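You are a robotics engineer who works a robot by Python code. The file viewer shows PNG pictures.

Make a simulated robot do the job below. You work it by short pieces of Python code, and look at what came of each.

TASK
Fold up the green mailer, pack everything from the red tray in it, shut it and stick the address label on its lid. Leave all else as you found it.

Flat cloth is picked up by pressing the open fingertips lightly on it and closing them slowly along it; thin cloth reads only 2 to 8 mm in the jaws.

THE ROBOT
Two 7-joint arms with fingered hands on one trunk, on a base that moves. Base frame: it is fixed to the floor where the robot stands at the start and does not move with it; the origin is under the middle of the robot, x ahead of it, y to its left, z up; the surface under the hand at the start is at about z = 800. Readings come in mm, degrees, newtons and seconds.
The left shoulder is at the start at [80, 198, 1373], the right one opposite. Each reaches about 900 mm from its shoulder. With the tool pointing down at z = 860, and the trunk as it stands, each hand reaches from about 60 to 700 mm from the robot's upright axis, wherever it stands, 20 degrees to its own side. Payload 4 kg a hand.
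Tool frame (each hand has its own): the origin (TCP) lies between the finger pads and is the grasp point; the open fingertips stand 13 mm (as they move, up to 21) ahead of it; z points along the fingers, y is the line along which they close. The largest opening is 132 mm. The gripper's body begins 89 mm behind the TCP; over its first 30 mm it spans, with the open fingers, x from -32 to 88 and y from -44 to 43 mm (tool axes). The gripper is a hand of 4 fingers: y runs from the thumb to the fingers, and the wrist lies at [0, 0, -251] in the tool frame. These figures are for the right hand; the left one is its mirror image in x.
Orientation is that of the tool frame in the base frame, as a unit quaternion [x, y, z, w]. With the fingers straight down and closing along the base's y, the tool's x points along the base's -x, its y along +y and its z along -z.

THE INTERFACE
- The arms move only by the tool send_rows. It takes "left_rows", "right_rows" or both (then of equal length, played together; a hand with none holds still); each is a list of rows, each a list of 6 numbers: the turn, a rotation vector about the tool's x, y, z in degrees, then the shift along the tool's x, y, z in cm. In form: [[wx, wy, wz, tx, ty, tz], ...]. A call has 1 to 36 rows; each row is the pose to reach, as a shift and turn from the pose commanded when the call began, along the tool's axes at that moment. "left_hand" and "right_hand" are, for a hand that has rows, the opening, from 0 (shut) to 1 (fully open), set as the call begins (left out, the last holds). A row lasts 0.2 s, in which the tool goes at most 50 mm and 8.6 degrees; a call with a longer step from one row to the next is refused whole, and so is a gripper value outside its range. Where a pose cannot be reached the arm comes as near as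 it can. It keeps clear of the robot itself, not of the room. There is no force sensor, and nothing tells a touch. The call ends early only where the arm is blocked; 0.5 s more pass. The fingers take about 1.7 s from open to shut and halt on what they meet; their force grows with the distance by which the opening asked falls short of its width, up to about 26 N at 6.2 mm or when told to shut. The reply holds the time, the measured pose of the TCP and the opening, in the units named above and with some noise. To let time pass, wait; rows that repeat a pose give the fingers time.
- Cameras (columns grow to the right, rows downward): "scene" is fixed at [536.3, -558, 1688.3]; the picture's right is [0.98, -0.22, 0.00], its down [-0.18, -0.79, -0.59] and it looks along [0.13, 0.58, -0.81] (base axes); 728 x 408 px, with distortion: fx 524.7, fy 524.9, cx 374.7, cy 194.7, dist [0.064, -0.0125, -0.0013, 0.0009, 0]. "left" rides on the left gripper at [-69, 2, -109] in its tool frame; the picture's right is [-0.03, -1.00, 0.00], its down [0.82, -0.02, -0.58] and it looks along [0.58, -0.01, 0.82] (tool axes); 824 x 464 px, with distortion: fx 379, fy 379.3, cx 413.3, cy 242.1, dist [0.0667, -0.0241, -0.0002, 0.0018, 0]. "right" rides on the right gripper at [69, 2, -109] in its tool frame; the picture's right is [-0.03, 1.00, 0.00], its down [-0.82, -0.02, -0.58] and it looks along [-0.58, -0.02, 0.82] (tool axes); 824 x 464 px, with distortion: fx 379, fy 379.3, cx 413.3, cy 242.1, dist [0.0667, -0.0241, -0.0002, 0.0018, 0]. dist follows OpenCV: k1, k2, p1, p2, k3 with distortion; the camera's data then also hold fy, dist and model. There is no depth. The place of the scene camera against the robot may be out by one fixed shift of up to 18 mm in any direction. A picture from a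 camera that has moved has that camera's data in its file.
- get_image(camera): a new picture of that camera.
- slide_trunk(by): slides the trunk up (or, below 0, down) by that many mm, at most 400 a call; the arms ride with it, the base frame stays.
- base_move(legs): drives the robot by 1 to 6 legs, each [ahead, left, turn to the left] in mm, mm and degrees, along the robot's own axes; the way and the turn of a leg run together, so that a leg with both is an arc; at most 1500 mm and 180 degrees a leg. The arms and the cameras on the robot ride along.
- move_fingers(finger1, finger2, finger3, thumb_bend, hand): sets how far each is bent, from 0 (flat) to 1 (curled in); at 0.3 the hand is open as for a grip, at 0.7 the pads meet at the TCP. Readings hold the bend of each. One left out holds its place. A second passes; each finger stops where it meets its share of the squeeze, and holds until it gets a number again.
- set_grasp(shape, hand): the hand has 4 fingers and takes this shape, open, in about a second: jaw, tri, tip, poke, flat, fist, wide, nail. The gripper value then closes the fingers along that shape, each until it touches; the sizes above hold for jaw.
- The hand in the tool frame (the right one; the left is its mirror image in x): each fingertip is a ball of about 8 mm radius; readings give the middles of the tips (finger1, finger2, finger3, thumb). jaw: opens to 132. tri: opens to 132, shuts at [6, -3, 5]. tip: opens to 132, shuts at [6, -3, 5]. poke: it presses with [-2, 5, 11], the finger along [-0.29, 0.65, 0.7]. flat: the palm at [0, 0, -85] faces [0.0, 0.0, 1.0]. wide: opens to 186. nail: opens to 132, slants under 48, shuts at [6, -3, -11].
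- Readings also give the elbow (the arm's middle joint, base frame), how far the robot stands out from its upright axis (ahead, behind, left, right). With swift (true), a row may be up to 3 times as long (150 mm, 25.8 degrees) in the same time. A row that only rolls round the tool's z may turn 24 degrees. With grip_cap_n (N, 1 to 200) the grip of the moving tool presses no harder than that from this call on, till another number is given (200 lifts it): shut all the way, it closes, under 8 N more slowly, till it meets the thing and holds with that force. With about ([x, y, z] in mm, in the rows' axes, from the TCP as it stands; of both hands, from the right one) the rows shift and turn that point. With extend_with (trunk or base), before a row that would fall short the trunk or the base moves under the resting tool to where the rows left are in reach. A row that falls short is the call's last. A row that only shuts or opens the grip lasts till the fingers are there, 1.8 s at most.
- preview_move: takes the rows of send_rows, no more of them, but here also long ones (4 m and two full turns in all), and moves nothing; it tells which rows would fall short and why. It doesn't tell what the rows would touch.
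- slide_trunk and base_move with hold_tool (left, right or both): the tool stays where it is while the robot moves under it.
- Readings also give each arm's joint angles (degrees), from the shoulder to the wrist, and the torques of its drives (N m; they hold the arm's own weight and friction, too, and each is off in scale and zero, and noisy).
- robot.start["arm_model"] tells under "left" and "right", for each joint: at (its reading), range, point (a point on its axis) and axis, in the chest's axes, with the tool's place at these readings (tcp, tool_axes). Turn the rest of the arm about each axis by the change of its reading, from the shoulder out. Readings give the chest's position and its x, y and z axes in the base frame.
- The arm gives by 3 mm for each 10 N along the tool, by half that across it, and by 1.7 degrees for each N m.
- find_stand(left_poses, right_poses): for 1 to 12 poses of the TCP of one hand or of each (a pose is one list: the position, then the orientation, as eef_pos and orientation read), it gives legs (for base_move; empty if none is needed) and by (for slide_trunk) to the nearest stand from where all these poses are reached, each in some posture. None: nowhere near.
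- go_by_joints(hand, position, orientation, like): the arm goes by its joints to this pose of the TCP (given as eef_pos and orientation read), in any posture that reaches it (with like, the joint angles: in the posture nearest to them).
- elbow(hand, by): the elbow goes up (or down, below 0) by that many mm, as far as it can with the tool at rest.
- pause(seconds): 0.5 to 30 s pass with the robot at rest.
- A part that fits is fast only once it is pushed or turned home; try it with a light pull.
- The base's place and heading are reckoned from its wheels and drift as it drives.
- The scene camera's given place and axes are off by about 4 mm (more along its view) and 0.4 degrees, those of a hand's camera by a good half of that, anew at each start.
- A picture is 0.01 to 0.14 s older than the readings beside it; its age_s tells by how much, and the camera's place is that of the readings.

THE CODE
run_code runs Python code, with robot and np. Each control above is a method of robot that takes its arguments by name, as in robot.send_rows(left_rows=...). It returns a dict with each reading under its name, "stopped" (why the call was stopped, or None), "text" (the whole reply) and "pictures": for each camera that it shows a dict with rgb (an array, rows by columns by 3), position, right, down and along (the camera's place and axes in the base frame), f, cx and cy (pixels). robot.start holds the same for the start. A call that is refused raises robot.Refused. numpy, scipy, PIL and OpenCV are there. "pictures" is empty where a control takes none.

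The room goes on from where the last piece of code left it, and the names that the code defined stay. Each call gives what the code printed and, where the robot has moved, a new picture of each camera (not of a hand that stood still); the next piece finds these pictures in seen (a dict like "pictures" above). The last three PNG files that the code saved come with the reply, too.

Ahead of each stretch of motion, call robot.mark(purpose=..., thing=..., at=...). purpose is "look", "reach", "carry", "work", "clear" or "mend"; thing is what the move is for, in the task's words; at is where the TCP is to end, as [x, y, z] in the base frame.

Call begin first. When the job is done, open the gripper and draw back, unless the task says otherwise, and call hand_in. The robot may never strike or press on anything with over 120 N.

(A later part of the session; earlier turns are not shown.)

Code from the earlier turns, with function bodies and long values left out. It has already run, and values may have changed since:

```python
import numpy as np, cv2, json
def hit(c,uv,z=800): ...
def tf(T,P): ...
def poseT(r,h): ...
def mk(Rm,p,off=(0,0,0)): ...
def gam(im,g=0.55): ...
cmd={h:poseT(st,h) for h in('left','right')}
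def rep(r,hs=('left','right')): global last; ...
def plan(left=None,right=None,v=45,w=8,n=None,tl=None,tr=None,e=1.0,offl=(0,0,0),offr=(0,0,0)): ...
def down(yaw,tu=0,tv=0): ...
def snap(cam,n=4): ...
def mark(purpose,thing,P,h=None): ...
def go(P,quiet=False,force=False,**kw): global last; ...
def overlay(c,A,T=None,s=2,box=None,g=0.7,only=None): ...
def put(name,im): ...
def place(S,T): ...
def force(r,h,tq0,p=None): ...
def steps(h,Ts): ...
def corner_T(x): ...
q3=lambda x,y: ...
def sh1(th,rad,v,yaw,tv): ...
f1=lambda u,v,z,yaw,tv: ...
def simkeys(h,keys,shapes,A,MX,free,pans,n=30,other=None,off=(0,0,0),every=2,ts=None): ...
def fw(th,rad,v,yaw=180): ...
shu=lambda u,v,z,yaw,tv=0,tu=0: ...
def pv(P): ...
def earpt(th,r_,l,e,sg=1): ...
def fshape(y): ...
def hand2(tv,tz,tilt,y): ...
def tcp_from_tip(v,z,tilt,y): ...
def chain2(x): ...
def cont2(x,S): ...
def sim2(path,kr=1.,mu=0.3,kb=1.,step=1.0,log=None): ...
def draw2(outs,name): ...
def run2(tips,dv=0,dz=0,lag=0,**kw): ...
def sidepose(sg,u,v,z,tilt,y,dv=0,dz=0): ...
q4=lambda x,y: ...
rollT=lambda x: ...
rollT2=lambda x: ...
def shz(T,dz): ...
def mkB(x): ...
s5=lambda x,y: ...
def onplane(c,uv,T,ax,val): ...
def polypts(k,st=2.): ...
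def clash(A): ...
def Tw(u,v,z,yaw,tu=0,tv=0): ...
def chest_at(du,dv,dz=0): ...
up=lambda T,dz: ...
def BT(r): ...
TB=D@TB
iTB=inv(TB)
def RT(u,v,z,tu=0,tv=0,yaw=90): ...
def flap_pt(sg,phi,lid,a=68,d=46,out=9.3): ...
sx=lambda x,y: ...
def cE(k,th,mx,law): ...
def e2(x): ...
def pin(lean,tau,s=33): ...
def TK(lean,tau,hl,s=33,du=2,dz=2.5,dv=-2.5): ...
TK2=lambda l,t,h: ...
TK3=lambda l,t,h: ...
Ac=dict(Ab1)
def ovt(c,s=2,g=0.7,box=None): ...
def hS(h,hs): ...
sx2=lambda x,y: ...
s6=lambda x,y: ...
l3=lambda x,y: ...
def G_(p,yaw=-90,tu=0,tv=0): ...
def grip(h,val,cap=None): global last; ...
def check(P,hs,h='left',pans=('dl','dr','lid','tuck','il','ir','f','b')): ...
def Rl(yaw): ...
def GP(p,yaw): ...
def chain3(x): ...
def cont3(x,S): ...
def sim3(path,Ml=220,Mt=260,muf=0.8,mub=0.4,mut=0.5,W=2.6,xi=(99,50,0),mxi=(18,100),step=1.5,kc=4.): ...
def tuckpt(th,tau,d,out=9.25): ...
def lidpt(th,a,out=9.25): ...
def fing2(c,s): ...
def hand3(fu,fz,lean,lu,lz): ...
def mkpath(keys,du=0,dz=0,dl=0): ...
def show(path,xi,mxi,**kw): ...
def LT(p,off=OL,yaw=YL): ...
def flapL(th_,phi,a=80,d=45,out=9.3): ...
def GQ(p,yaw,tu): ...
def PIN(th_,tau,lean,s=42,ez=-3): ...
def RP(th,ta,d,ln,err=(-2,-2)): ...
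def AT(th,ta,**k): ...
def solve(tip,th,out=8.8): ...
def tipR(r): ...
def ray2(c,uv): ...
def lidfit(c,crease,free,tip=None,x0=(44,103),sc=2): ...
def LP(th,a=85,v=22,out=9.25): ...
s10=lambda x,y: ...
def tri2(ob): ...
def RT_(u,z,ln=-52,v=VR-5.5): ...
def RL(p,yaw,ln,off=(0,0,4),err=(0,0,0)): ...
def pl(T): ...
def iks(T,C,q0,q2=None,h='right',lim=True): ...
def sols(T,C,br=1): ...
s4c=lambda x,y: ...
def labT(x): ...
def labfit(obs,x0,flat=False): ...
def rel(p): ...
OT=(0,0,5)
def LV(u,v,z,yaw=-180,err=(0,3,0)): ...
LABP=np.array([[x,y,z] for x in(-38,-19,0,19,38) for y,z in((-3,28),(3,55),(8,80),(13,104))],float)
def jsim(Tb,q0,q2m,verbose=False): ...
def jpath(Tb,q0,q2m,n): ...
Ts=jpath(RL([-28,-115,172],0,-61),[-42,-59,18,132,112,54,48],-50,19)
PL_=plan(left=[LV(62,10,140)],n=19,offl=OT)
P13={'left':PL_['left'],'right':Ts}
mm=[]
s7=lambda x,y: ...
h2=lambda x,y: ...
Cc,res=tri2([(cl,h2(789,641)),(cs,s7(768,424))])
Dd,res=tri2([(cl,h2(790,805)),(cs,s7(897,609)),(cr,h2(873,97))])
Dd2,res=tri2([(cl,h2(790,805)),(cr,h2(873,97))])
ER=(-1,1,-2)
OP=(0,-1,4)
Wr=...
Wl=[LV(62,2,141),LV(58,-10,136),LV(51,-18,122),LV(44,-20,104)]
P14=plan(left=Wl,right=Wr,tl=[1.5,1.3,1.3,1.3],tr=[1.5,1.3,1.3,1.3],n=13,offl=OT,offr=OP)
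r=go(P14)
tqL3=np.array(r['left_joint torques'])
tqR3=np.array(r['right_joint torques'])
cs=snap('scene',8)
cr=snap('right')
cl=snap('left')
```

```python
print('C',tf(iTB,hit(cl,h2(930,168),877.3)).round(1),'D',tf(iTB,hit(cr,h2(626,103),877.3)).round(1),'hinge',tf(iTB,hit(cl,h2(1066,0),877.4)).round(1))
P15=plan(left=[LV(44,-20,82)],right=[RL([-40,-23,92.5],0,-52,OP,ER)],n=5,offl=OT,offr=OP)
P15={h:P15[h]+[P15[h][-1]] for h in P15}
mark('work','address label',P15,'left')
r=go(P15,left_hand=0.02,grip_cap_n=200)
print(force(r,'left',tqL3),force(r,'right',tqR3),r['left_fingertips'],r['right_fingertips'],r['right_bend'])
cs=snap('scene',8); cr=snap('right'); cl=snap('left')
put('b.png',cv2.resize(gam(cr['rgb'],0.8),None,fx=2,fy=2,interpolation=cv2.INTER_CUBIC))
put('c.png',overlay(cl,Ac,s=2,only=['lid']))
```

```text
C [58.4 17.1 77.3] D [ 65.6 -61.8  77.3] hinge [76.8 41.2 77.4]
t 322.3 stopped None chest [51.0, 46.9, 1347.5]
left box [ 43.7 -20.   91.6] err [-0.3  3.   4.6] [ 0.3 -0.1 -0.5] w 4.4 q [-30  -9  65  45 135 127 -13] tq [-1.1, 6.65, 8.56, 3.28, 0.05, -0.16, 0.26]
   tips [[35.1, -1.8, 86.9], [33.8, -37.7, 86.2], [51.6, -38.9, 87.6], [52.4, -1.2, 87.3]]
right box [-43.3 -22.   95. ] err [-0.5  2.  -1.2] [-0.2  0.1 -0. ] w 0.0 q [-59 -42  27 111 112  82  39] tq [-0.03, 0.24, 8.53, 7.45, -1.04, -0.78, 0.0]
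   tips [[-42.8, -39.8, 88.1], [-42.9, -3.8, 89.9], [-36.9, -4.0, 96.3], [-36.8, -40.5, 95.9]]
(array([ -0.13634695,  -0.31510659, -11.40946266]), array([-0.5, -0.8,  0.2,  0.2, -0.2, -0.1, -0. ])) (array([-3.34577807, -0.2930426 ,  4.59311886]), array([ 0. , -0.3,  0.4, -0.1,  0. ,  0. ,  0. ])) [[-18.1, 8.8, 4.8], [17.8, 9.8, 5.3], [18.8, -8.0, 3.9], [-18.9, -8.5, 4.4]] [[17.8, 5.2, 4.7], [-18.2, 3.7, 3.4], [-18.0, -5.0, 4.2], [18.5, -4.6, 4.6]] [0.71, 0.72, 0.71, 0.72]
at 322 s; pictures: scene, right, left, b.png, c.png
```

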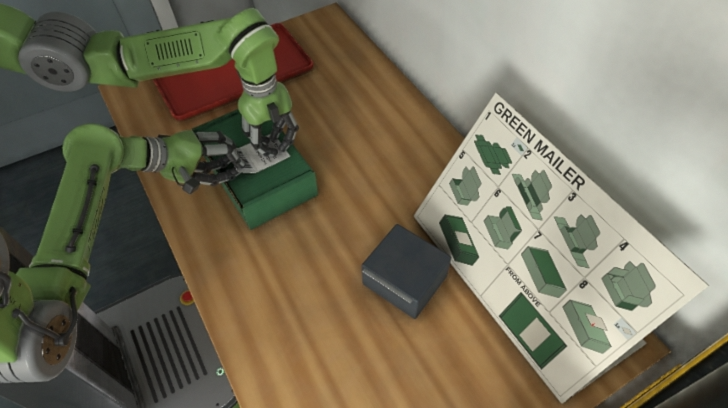

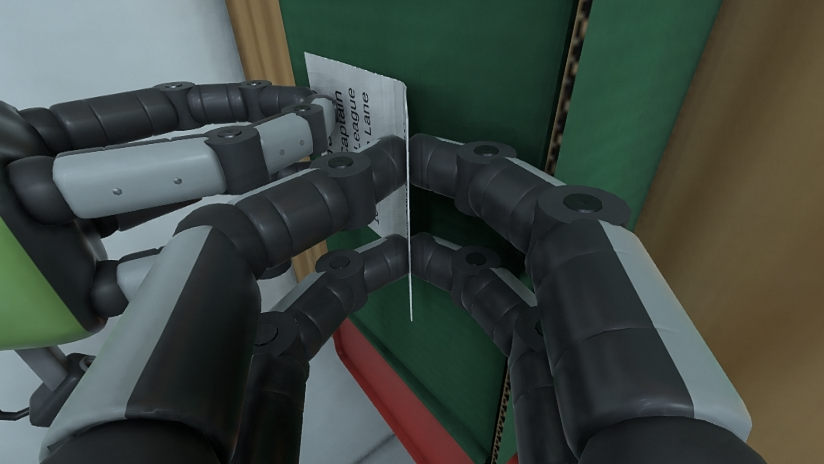

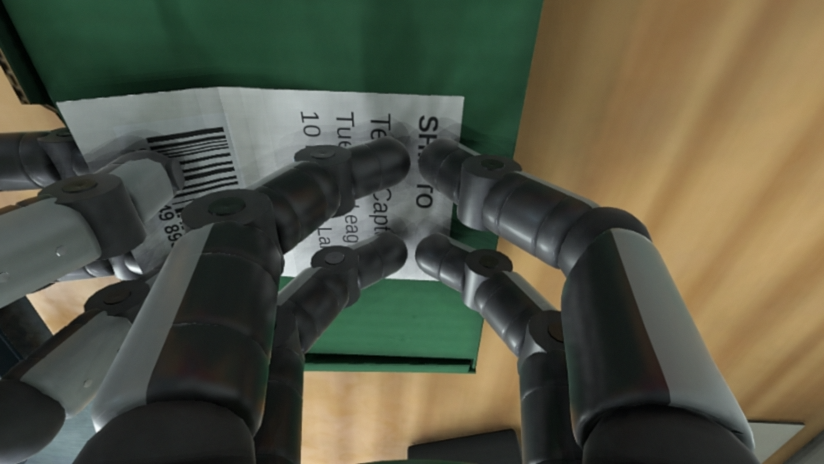

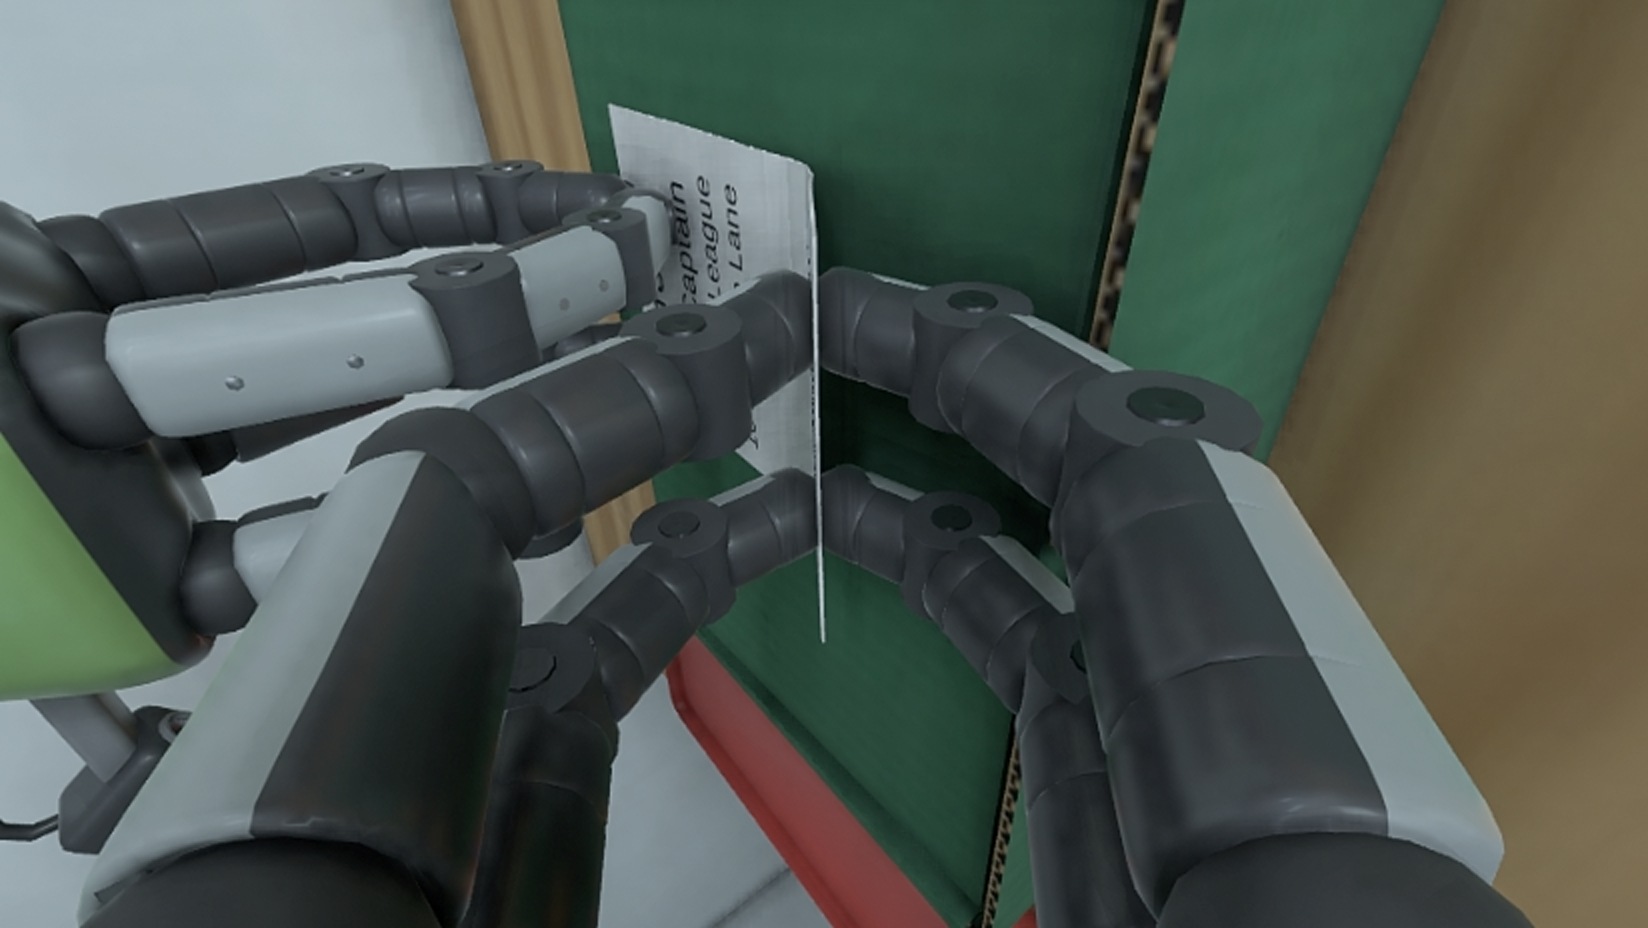

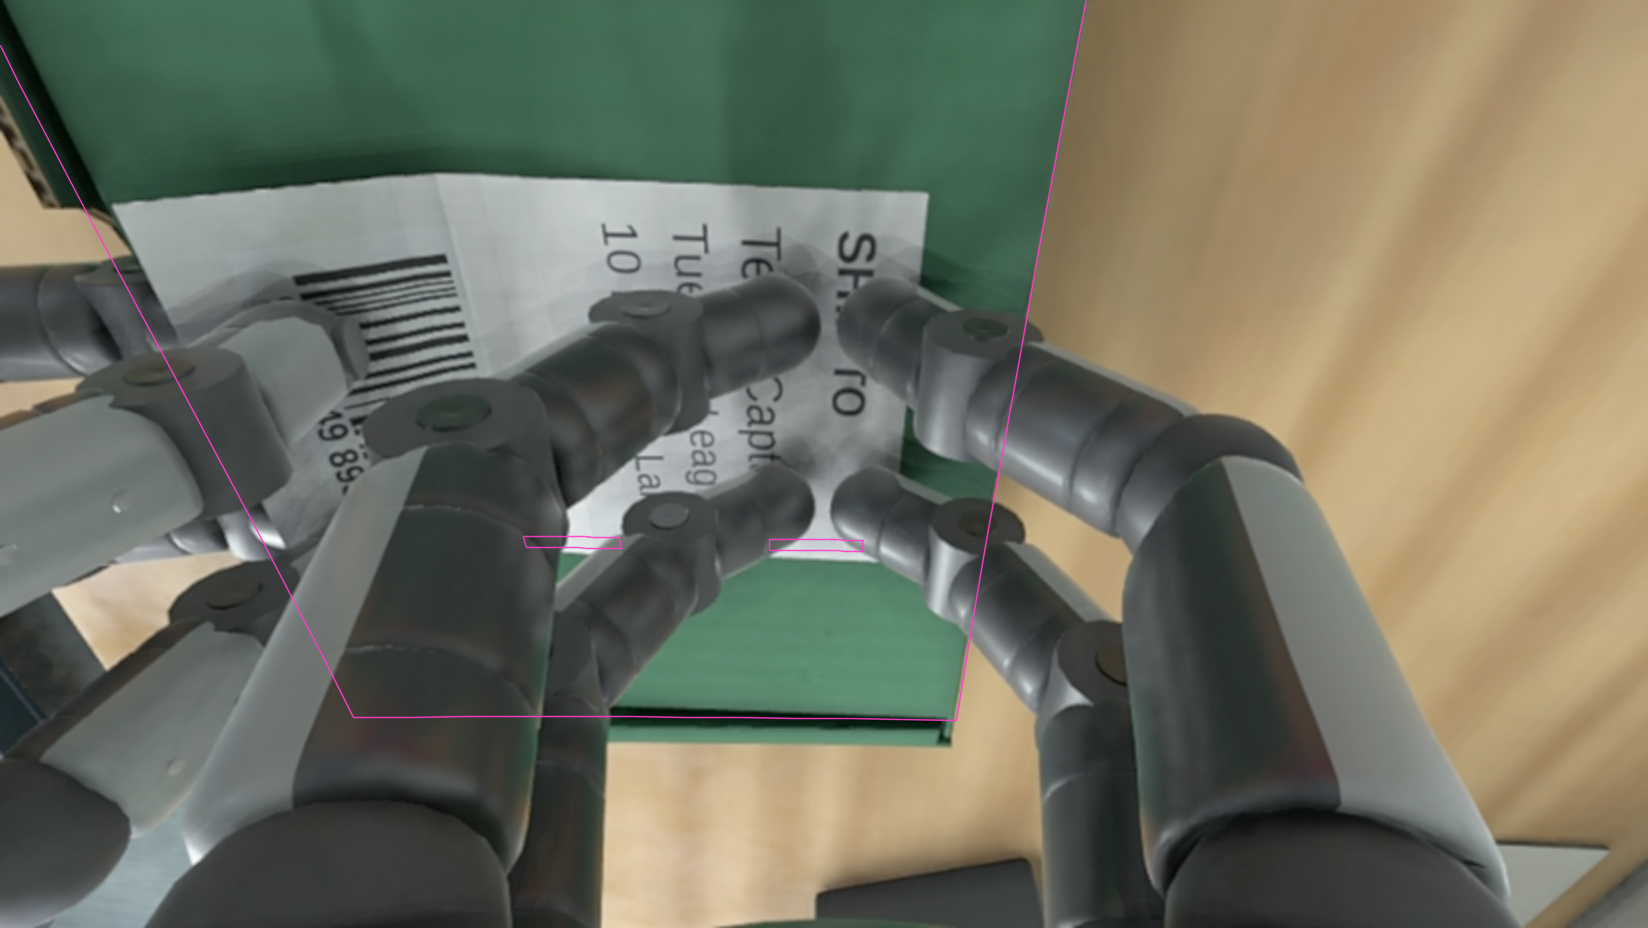

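```python
P16=plan(right=[RL([-66,-23,95],0,-52,OP,ER),RL([-98,-40,112],0,-50,OP,ER),RL([-95,-125,175],0,-44,OP,ER)],tr=[1.3,1,1.6],n=9,offr=OP)
print(pv(P16))
mark('clear','address label',P16,'right')
r=robot.move_fingers(finger3=0.65,thumb_bend=0.65,hand='right'); rep(r)
cl0=snap('left',2)
r=go(P16); rep(r,('left',)); print(force(r,'left',tqL3))
cs=snap('scene',8); cr=snap('right'); cl=snap('left')
put('a.png',cv2.resize(gam(cs['rgb'],0.8)[90:250,180:360],None,fx=7,fy=7,interpolation=cv2.INTER_CUBIC))
put('b.png',cv2.resize(gam(cr['rgb'],0.8),None,fx=2,fy=2,interpolation=cv2.INTER_CUBIC))
put('c.png',overlay(cl,Ac,s=2,only=['lid']))
```

```text
every row is in reach
t 324.3 stopped None chest [48.9, 47.7, 1347.5]
left box [ 43.2 -20.9  91.8] err [-0.8  2.1  4.8] [ 0.4 -0.2 -0.5] w 2.9 q [-30  -9  65  45 135 127 -13] tq [-0.81, 6.45, 8.44, 3.23, 0.1, -0.42, 0.34]
   tips [[34.5, -2.7, 87.1], [34.0, -39.1, 87.1], [52.1, -38.2, 86.6], [53.1, -2.9, 87.1]]
right box [-42.9 -23.8  95.5] err [-0.1  0.2 -0.7] [-0.1  0.  -0.1] w 6.0 q [-59 -42  27 111 112  82  39] tq [0.18, -1.11, 6.75, 6.11, -0.97, -0.29, 0.03]
   tips [[-42.4, -41.6, 88.5], [-41.2, -5.8, 89.5], [-29.5, -5.6, 105.4], [-28.3, -42.7, 105.6]]
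t 326.9 stopped None chest [51.1, 46.2, 1346.9]
right box [-100.4 -126.1  181.3] err [-2.9 -0.1  2.1] [ 0.1 -0.1  0.1] w 6.0 q [-41 -64  30 140 129  83  15] tq [0.22, -4.13, 5.12, 5.98, -0.6, -0.49, -0.01]
   tips [[-100.0, -143.9, 174.7], [-100.1, -108.2, 176.4], [-85.8, -107.9, 189.3], [-84.5, -145.0, 189.2]]
t 326.9 stopped None chest [51.1, 46.2, 1346.9]
left box [ 43.1 -21.1  92. ] err [-0.9  1.9  5. ] [ 0.4 -0.3 -0.5] w 3.7 q [-30  -9  65  45 135 127 -13] tq [-0.59, 6.58, 8.2, 3.38, 0.3, -0.38, 0.33]
   tips [[34.5, -2.9, 87.3], [32.8, -39.4, 86.3], [53.7, -38.9, 86.9], [53.1, -3.1, 87.4]]
(array([  1.11781532,  -1.14353101, -12.81909068]), array([ 0. , -0.9,  0.1,  0.4,  0.1, -0.1,  0. ]))
at 327 s; pictures: scene, right, a.png, b.png, c.png
```

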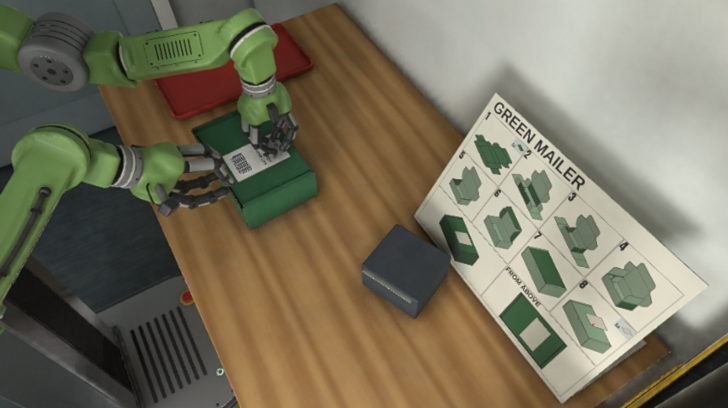

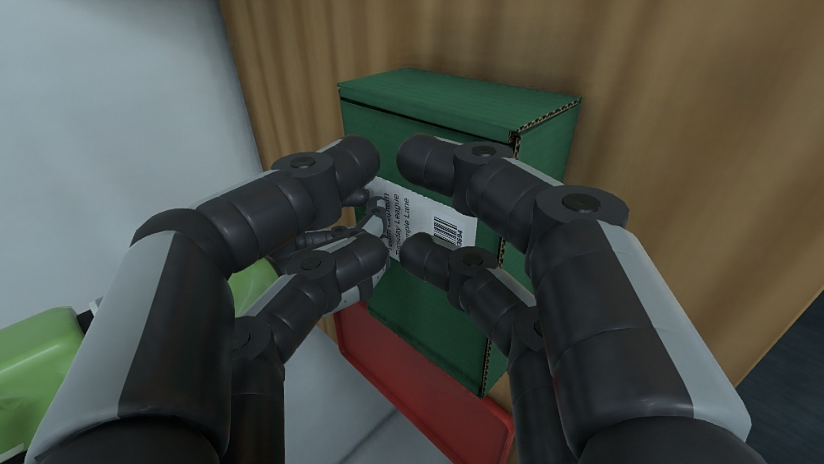

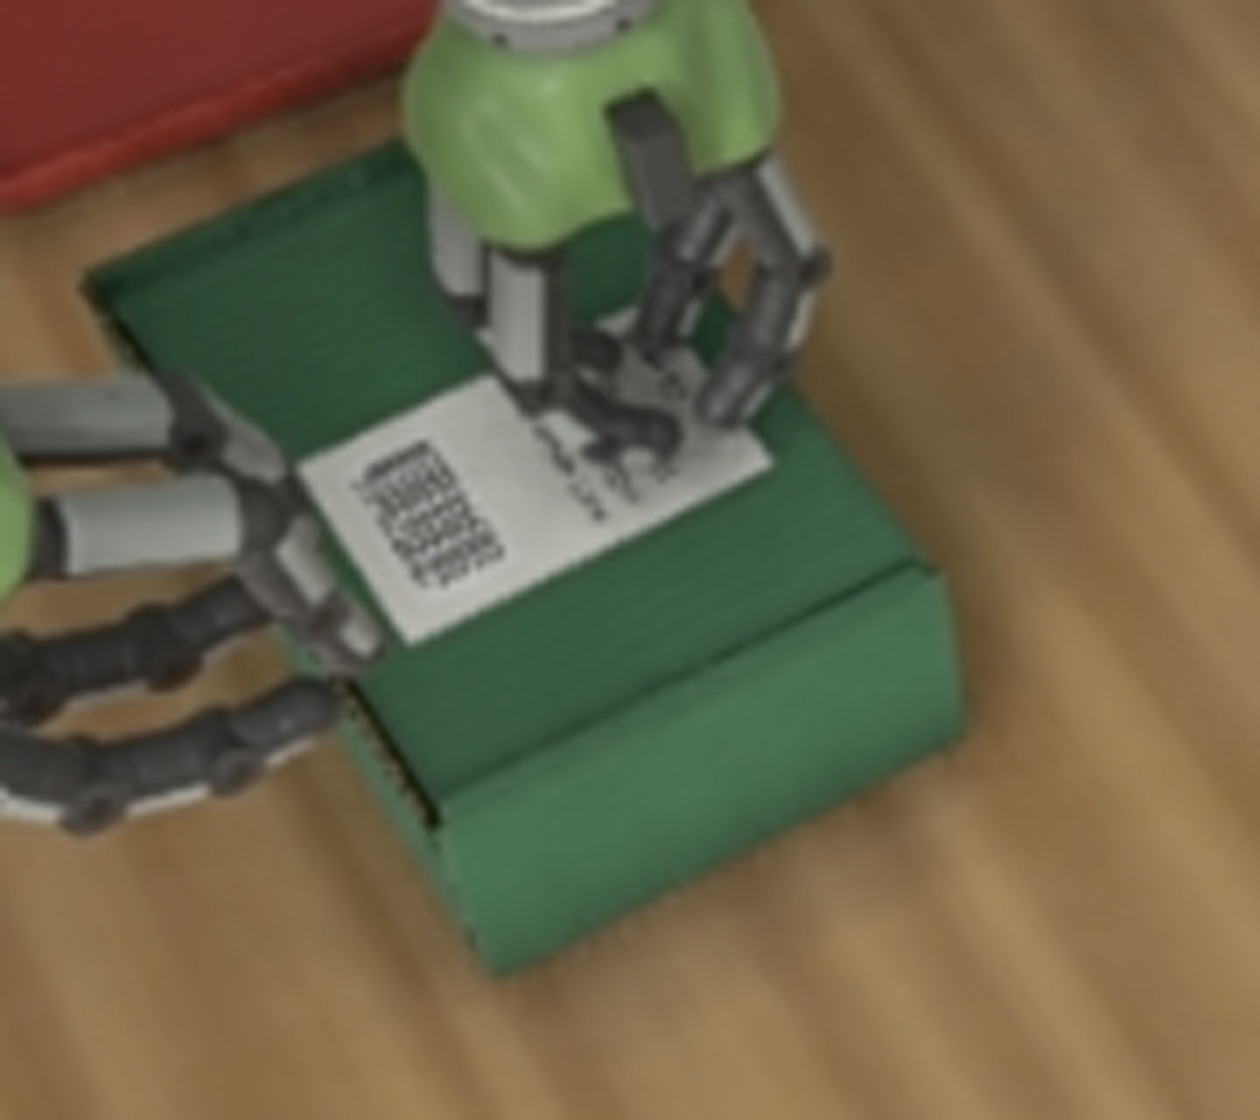

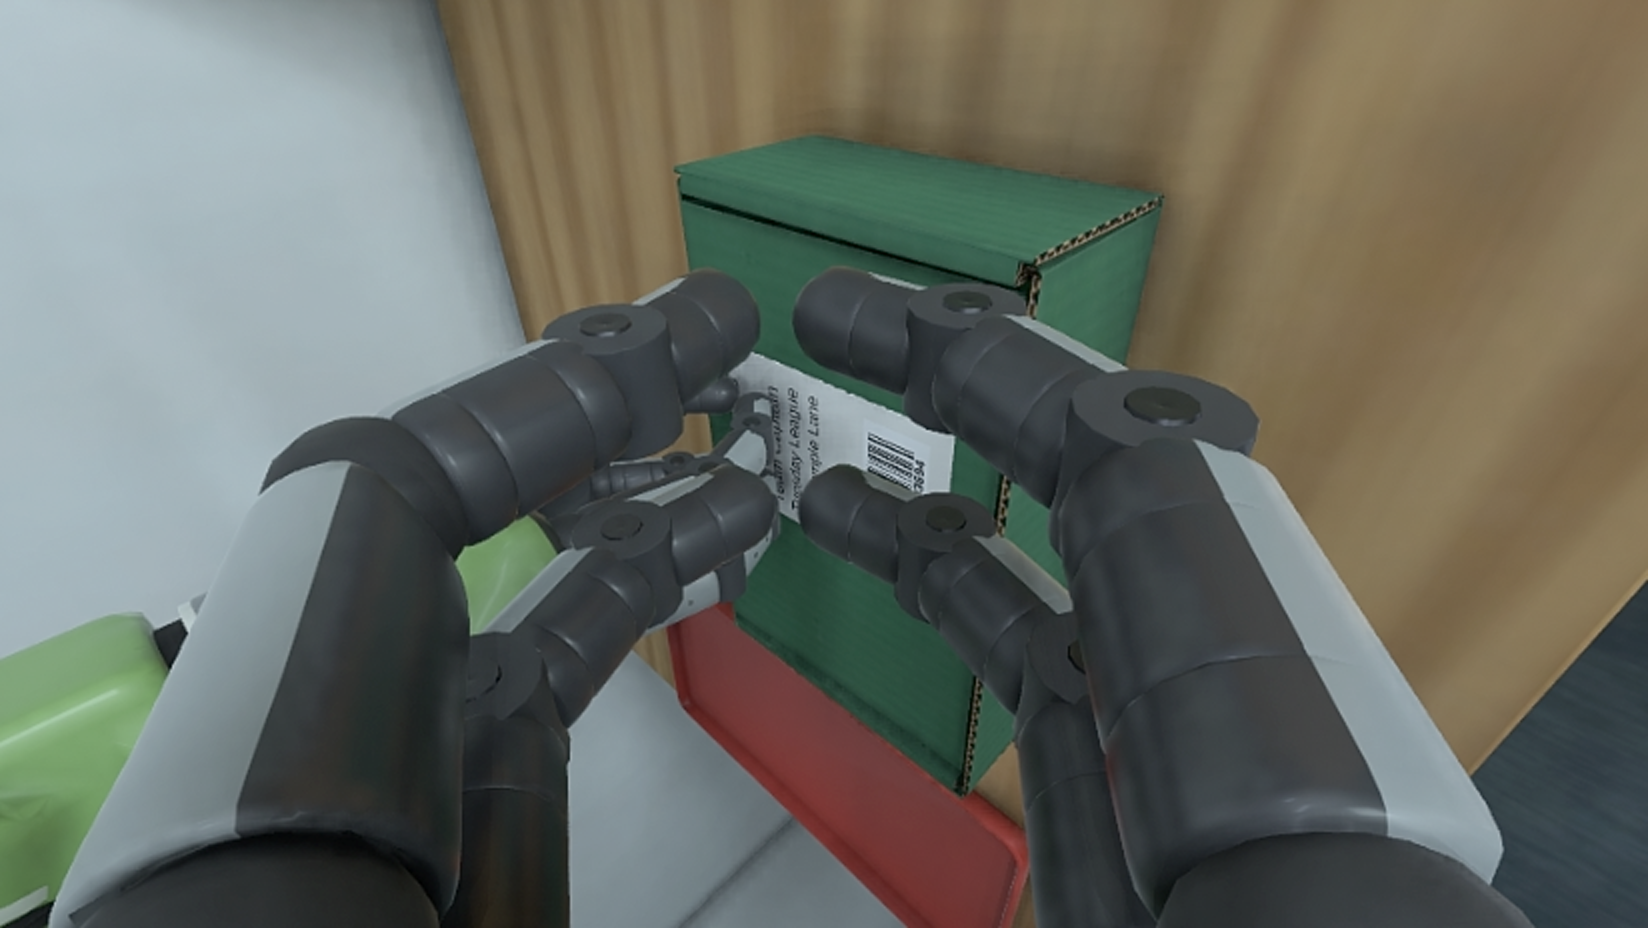

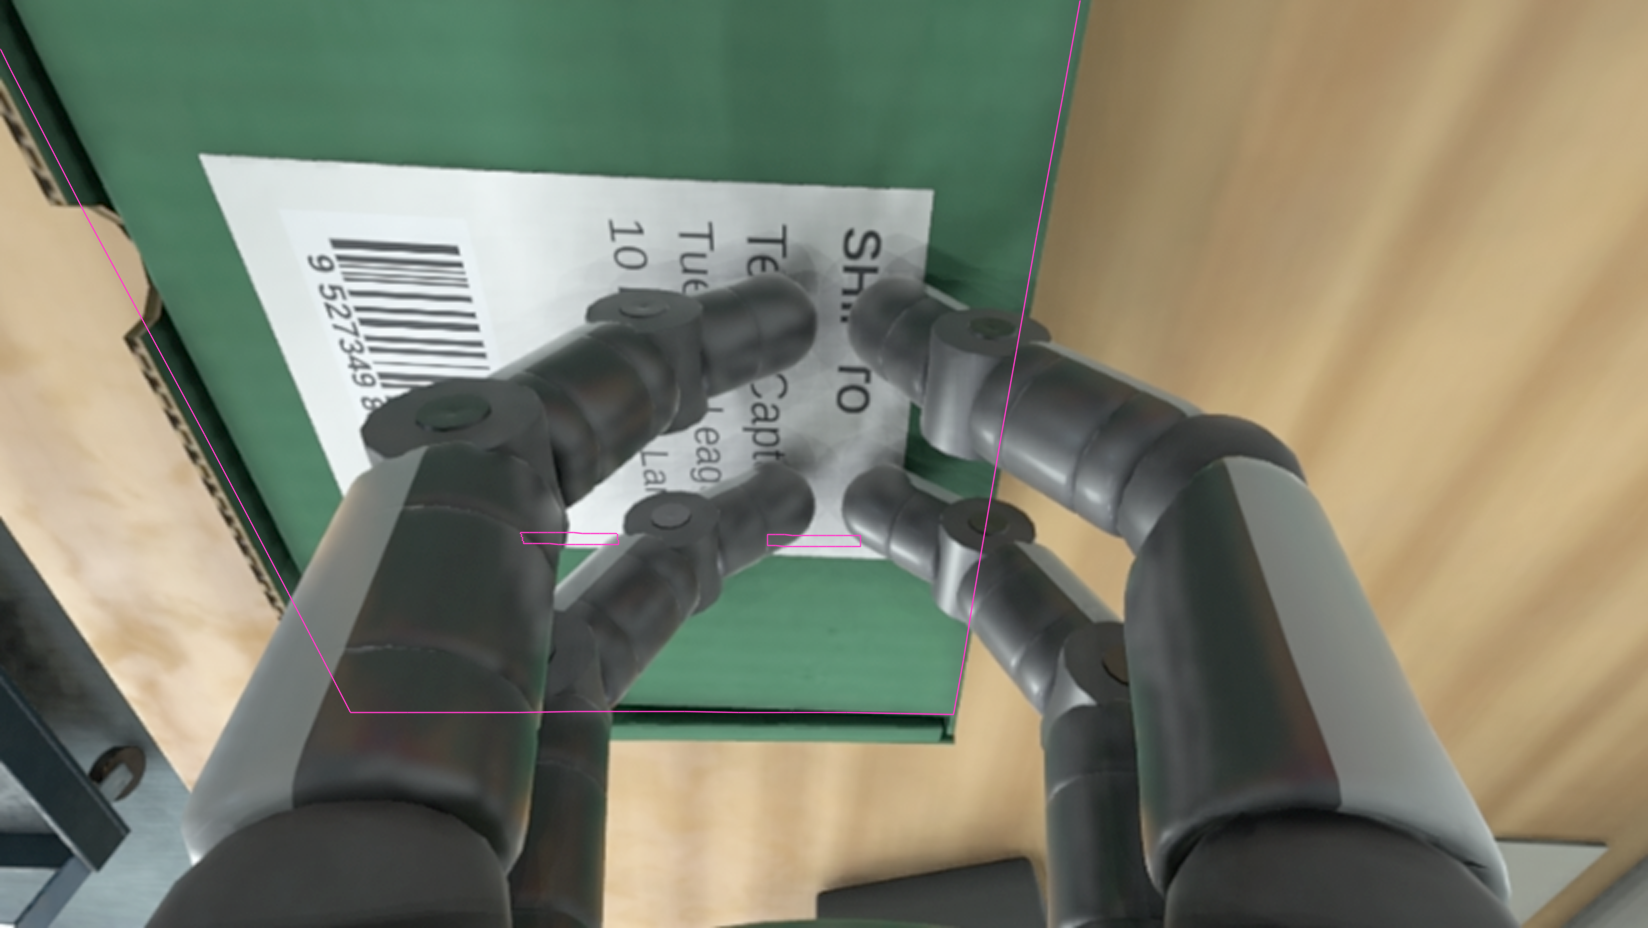

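```python
A0=tf(iTB,hit(cl,h2(200,154),875.0)); C0_=tf(iTB,hit(cl,h2(933,190),877.3)); print(A0.round(1),C0_.round(1))
uc=(A0[0]+C0_[0])/2
def LV2(u,v,z): return mk(down(-180,-1.2,0),np.array([u,v,z],float)-(-0.7,2.5,0),OT)
P17=plan(left=[LV2(40,-20,95),LV2(uc+8,-20,97),LV2(uc,-20,90),LV2(uc,-20,84.6)],tl=[1,1.2,0.8,0.8],n=7,offl=OT)
mark('work','address label',P17,'left')
r=go(P17,left_hand=12/186); print(force(r,'left',tqL3))
r=go({'left':[cmd['left']]*6},left_hand=80/186); print(force(r,'left',tqL3),r['left_fingertips'])
cs=snap('scene',8); cr=snap('right'); cl=snap('left')
put('a.png',cv2.resize(gam(cs['rgb'],0.8)[90:250,180:360],None,fx=7,fy=7,interpolation=cv2.INTER_CUBIC))
put('c.png',overlay(cl,Ac,s=2,only=['lid']))
```

```text
[-52.5  19.1  75. ] [59.4 17.2 77.3]
t 328.5 stopped None chest [51.0, 46.7, 1346.9]
left box [  3.2 -20.2  90.3] err [-0.8  2.3  0.7] [ 0.3  0.3 -0.3] w 13.3 q [-34 -20  69  53 133 128 -10] tq [-0.32, 7.48, 11.38, 5.46, -0.12, -0.27, 0.32]
   tips [[-10.9, -2.0, 85.1], [-10.8, -38.1, 84.7], [17.9, -38.4, 86.1], [17.1, -2.4, 85.6]]
(array([-0.79029707,  1.98707553, -4.5632113 ]), array([-0.4, -2.3,  0.4,  0.7,  0. , -0.2,  0. ]))
t 330.8 stopped None chest [50.5, 46.7, 1346.8]
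left box [  2.8 -19.9  89.8] err [-1.3  2.6  0.2] [ 0.4  0.1 -0.5] w 81.5 q [-34 -20  69  54 133 128 -10] tq [-0.35, 8.59, 11.64, 5.32, -0.06, -0.26, 0.28]
   tips [[-44.1, -1.3, 83.9], [-45.9, -37.5, 83.1], [57.8, -38.5, 86.0], [51.7, -2.1, 85.7]]
(array([-0.3608969 ,  1.31194305, -4.45760501]), array([-0.3, -1.5,  0.4,  0.3,  0. , -0.2,  0. ])) [[-18.1, 47.2, 5.1], [18.1, 48.6, 5.6], [18.2, -55.1, 4.8], [-18.2, -48.7, 5.2]]
Traceback (most recent call last):
  File "code215", line 10, in <module>
    put('c.png',overlay(cl,Ac,s=2,only=['lid']))
                ~~~~~~~^^^^^^^^^^^^^^^^^^^^^^^^
  File "code24", line 26, in overlay
    T=TB if T is None else T; PT=panelTs(A)
                                 ~~~~~~~^^^
  File "code24", line 7, in panelTs
    A={**A0,**A}; T={'base':np.eye(4)}
      ^^^^^^^^^^
TypeError: 'numpy.ndarray' object is not a mapping
at 331 s; pictures: scene, left, a.png
```

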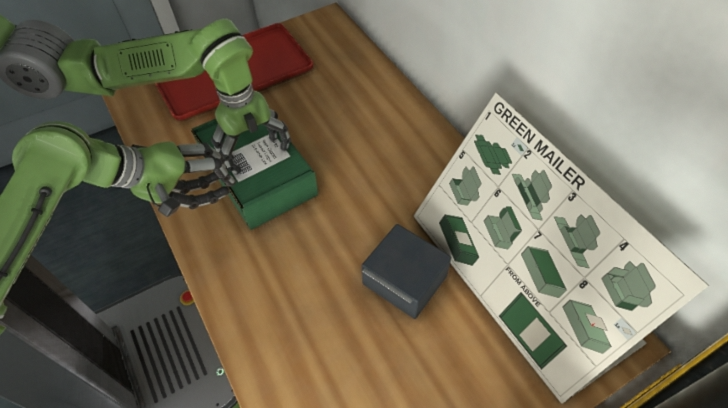

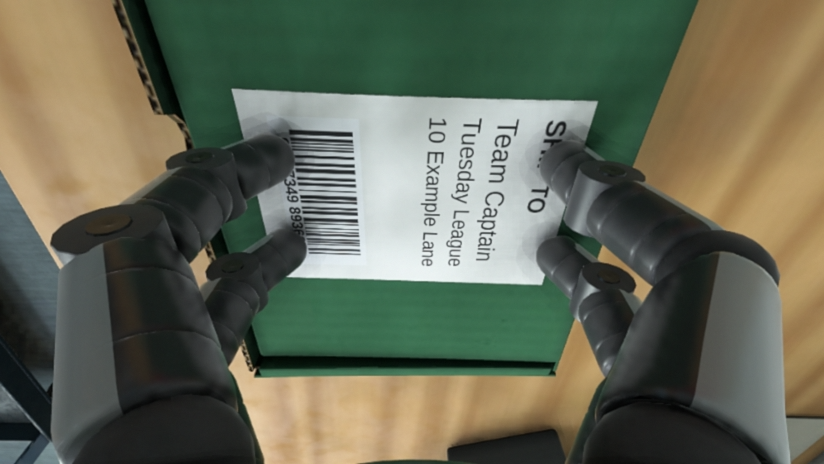

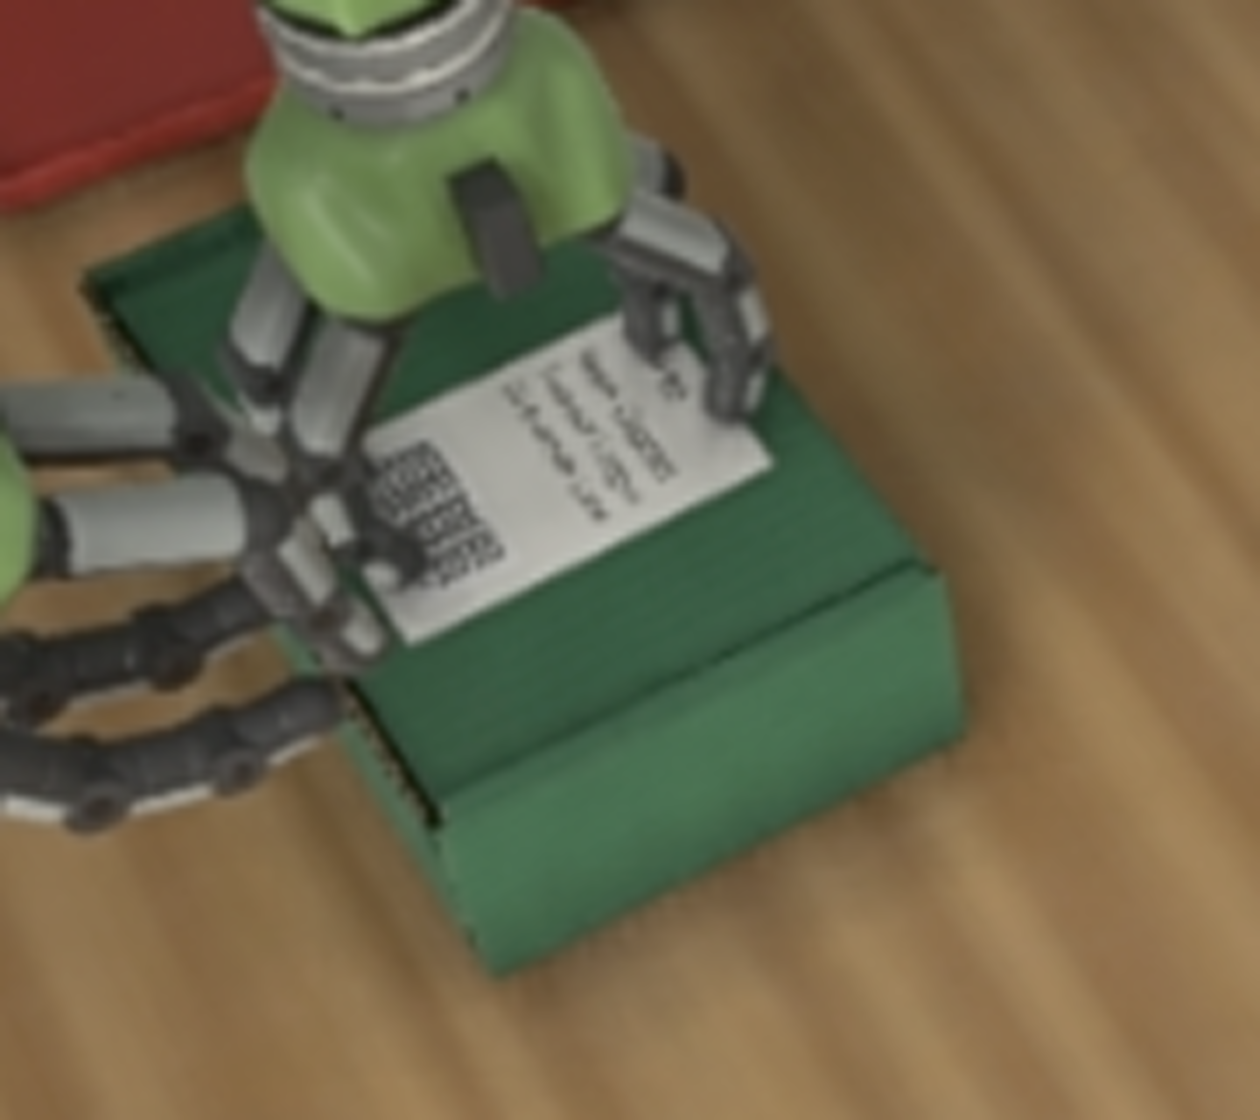

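```python
P18=plan(left=[LV2(uc-1,-20,79.8)],n=2,offl=OT); P18['left']+=[P18['left'][-1]]*2
mark('work','address label',P18,'left')
r=go(P18); print(force(r,'left',tqL3),r['left_fingertips'])
cl1=snap('left',2)
r=go({'left':[cmd['left']]*7},left_hand=14/186); print(force(r,'left',tqL3),r['left_fingertips'])
cs=snap('scene',8); cl=snap('left')
put('a.png',cv2.resize(gam(cs['rgb'],0.8)[90:250,180:360],None,fx=7,fy=7,interpolation=cv2.INTER_CUBIC))
put('c.png',np.vstack([gam(cl1['rgb'],0.8),gam(cl['rgb'],0.8)]))
```

```text
t 332.1 stopped None chest [50.9, 47.6, 1347.9]
left box [  4.4 -19.4  90.5] err [1.3 3.1 5.7] [ 0.2 -0.2 -0.4] w 82.9 q [-33 -19  69  54 134 128 -10] tq [-1.79, 4.1, 7.32, 1.98, 0.61, 0.68, 0.32]
   tips [[-43.5, -1.3, 84.5], [-45.5, -37.1, 84.4], [56.6, -37.6, 86.5], [53.3, -1.6, 86.5]]
(array([ -4.38335681,   0.53870518, -12.48396101]), array([-0.5, -1.5,  0.6,  0.1, -0.1, -0.2,  0. ])) [[-17.8, 48.1, 4.9], [18.0, 49.9, 4.8], [17.8, -52.3, 5.2], [-18.2, -48.7, 5.2]]
t 334.2 stopped None chest [51.9, 47.0, 1347.4]
left box [  3.1 -20.4  87.3] err [0.1 2.1 2.5] [ 0.5 -0.3 -0.5] w 16.7 q [-34 -20  69  54 134 127 -10] tq [-1.11, 6.6, 10.2, 4.1, 0.29, 0.41, 0.3]
   tips [[1.3, -2.7, 88.0], [17.7, -38.7, 101.0], [22.0, -38.9, 87.2], [11.7, -2.2, 86.8]]
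(array([-3.5017147 ,  1.662738  , -6.08809686]), array([-0.4, -1.6,  0.5,  0.2, -0. , -0.2,  0. ])) [[-17.6, 2.0, -0.6], [18.1, -15.1, -13.5], [18.4, -19.0, 0.4], [-18.2, -8.4, 0.9]]
at 334 s; pictures: scene, left, a.png, c.png
```

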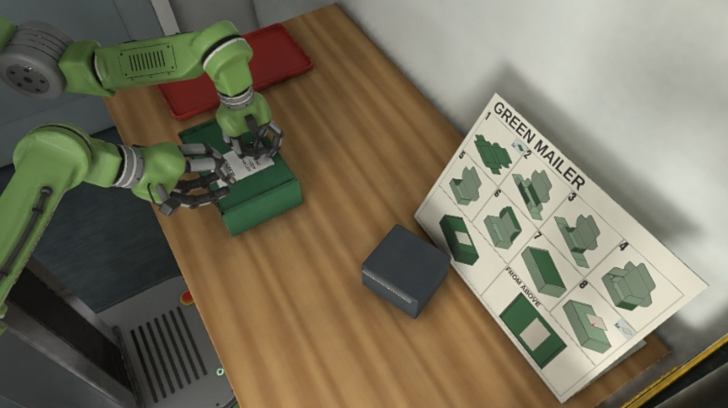

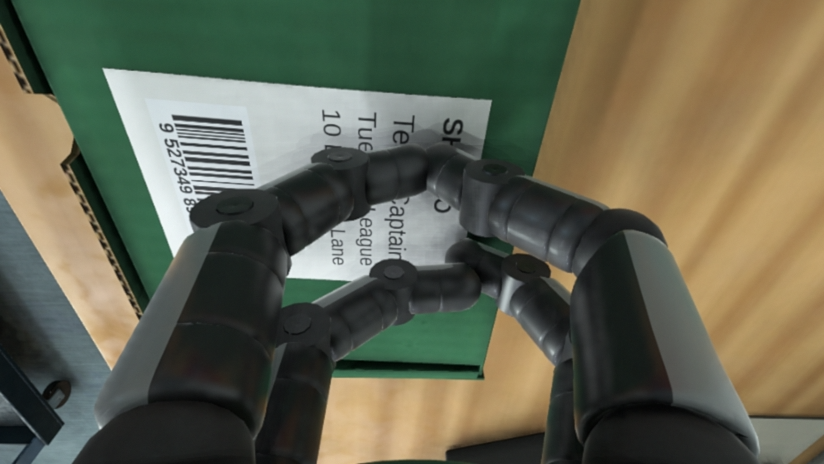

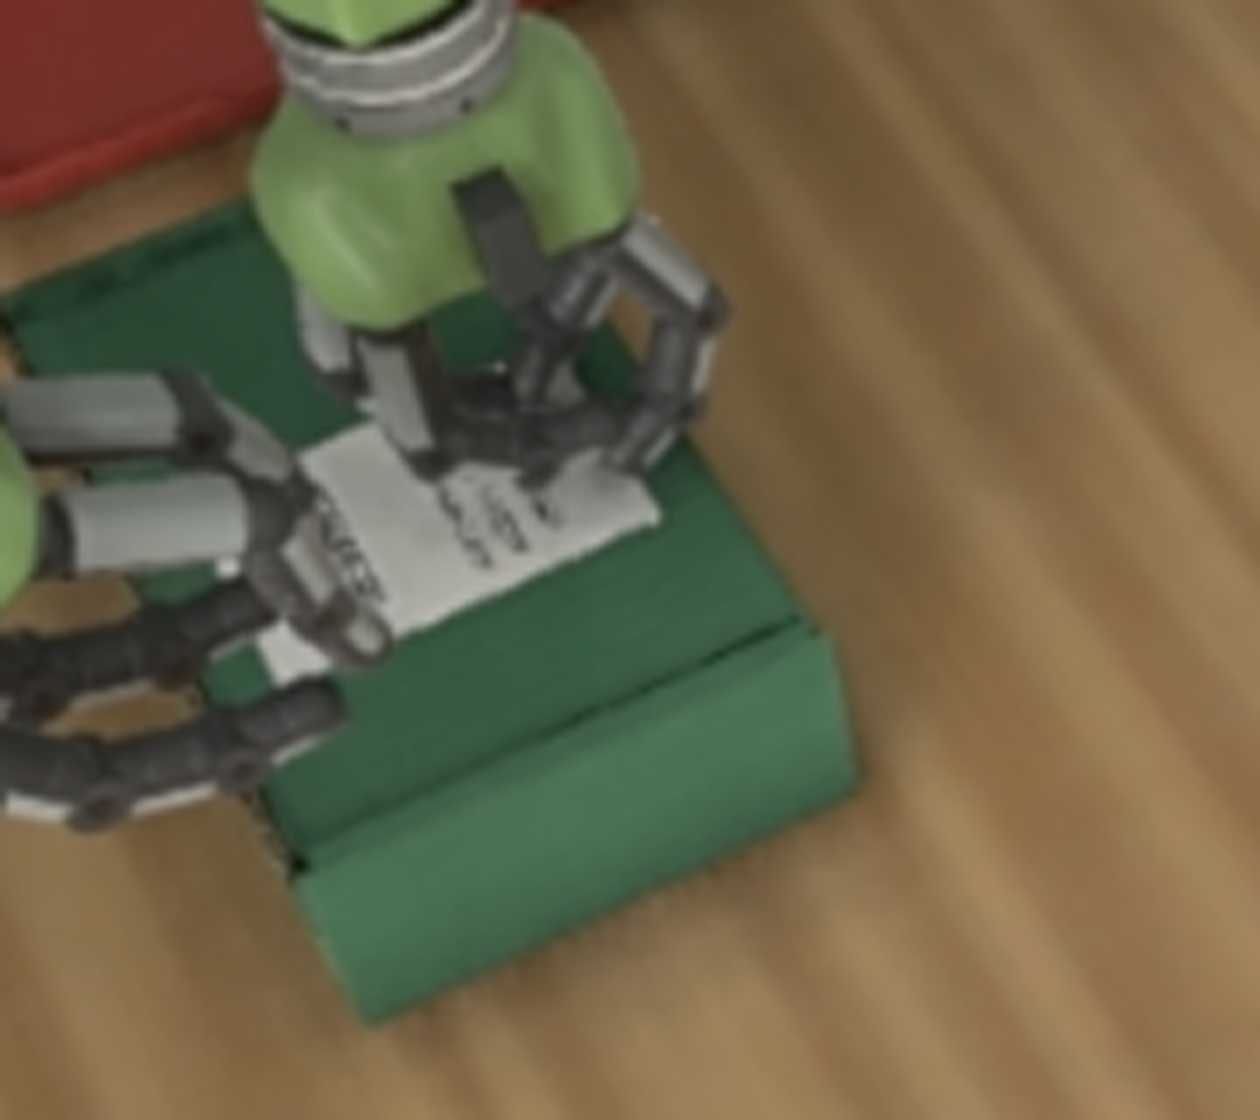

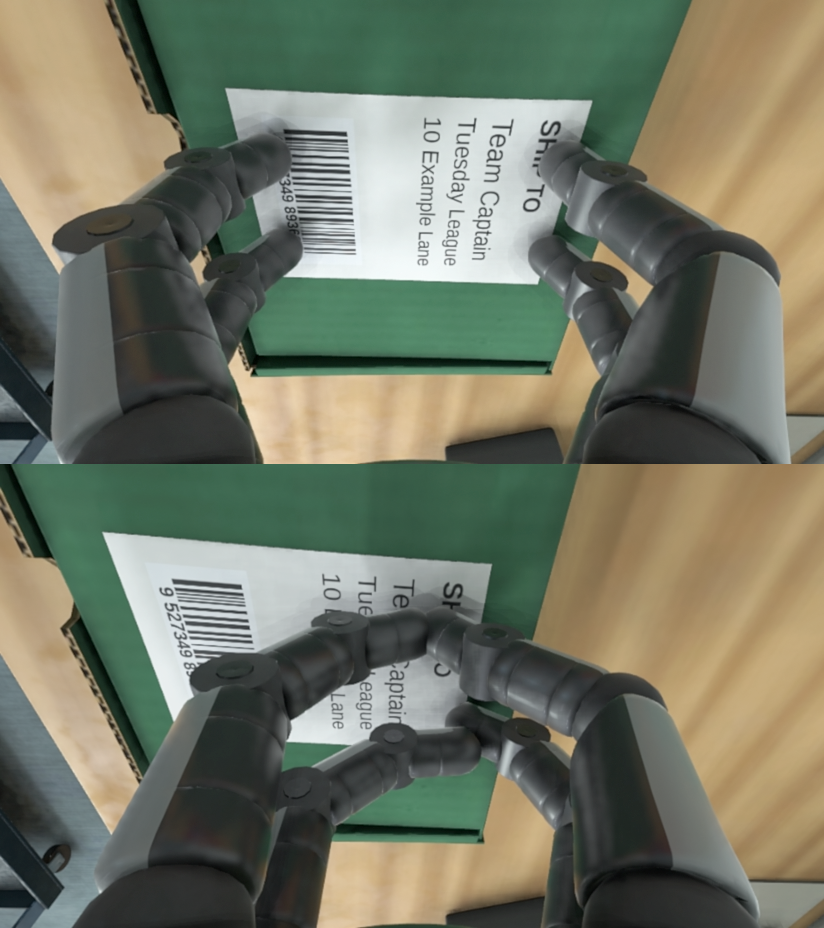

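```python
P19=plan(left=[LV2(uc-1,-19,112)],n=3,offl=OT)
sv=dict(cmd); cmd['left']=P19['left'][-1]
P20=plan(left=[LV(0,20,170,-172),LV(-15,170,235,-150)],right=[RL([-70,-160,270],0,-38,OP)],n=8,offl=OT,offr=OP)
cmd.update(sv)
print(pv({'left':P19['left']+P20['left'],'right':[cmd['right']]*3+P20['right']}))
for i,(a,b) in enumerate(zip(P20['left'],P20['right'])):
    hs_=min(74,14+(i+1)*9)
    S=place(hS('right',hs_),iTB@b); SL_=place(hS('left',hs_),iTB@a)
    print(int((np.linalg.norm(S[:,None,:3]-SL_[None,:,:3],axis=2)-S[:,None,3]-SL_[None,:,3]).min()),(S[:,2]-S[:,3]).min().round(),(SL_[:,2]-SL_[:,3]).min().round())
mark('clear','address label',P20,'left')
r=go(P19)
r=go(P20,left_hand=0.72,right_hand=0.72)
cs=snap('scene',12); cr=snap('right'); cl=snap('left')
put('a.png',cv2.resize(gam(cs['rgb'],0.8)[90:250,160:340],None,fx=7,fy=7,interpolation=cv2.INTER_CUBIC))
put('b.png',cv2.resize(gam(cr['rgb'],0.8),None,fx=2,fy=2,interpolation=cv2.INTER_CUBIC))
put('c.png',cv2.resize(gam(cl['rgb'],0.8),None,fx=2,fy=2,interpolation=cv2.INTER_CUBIC))
```

```text
left hand would fall short: row 9, 10, 11 (row 9: joint 3, 6 at its end (1 is at the shoulder); short by 34.0 mm and 4.0 degrees; the last pose is in reach with the trunk moved by 50.0 mm; with extend_with the robot looks for a place from which the rows are in reach)
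63 157.0 117.0
77 165.0 147.0
99 173.0 169.0
125 181.0 187.0
156 189.0 204.0
191 198.0 217.0
226 209.0 225.0
242 215.0 227.0
t 335.3 stopped None chest [51.9, 47.0, 1347.4]
left box [  0.8 -19.7 115.5] err [-2.3  1.8 -1.5] [ 0.6  0.2 -0.3] w 14.7 q [-34 -21  74  53 130 133 -14] tq [-0.76, 10.57, 13.5, 6.41, 0.0, -0.08, 0.26]
   tips [[-14.1, -1.7, 110.3], [-14.5, -37.8, 110.0], [15.5, -38.0, 109.7], [15.8, -1.7, 110.6]]
Traceback (most recent call last):
  File "code217", line 12, in <module>
    r=go(P20,left_hand=0.72,right_hand=0.72)
  File "code21", line 12, in go
    raise RuntimeError('NOT RUN: '+pv)
RuntimeError: NOT RUN: left hand would fall short: row 6, 7, 8 (row 6: joint 3, 6 at its end (1 is at the shoulder); short by 30.0 mm and 4.0 degrees; the last pose is in reach with the trunk moved by 50.0 mm; with extend_with the robot looks for a place from which the rows are in reach)
left fingertips at the last pose, as now bent (base frame): [[345.0, 333.0, 1036.0], [374.0, 310.0, 1035.0], [392.0, 334.0, 1035.0], [364.0, 356.0, 1036.0]]
right fingertips at the last pose, as now bent (base frame): [[442.0, -11.0, 1066.0], [429.0, 23.0, 1067.0], [443.0, 28.0, 1078.0], [457.0, -6.0, 1078.0]]
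at 335 s; pictures: scene, left
```

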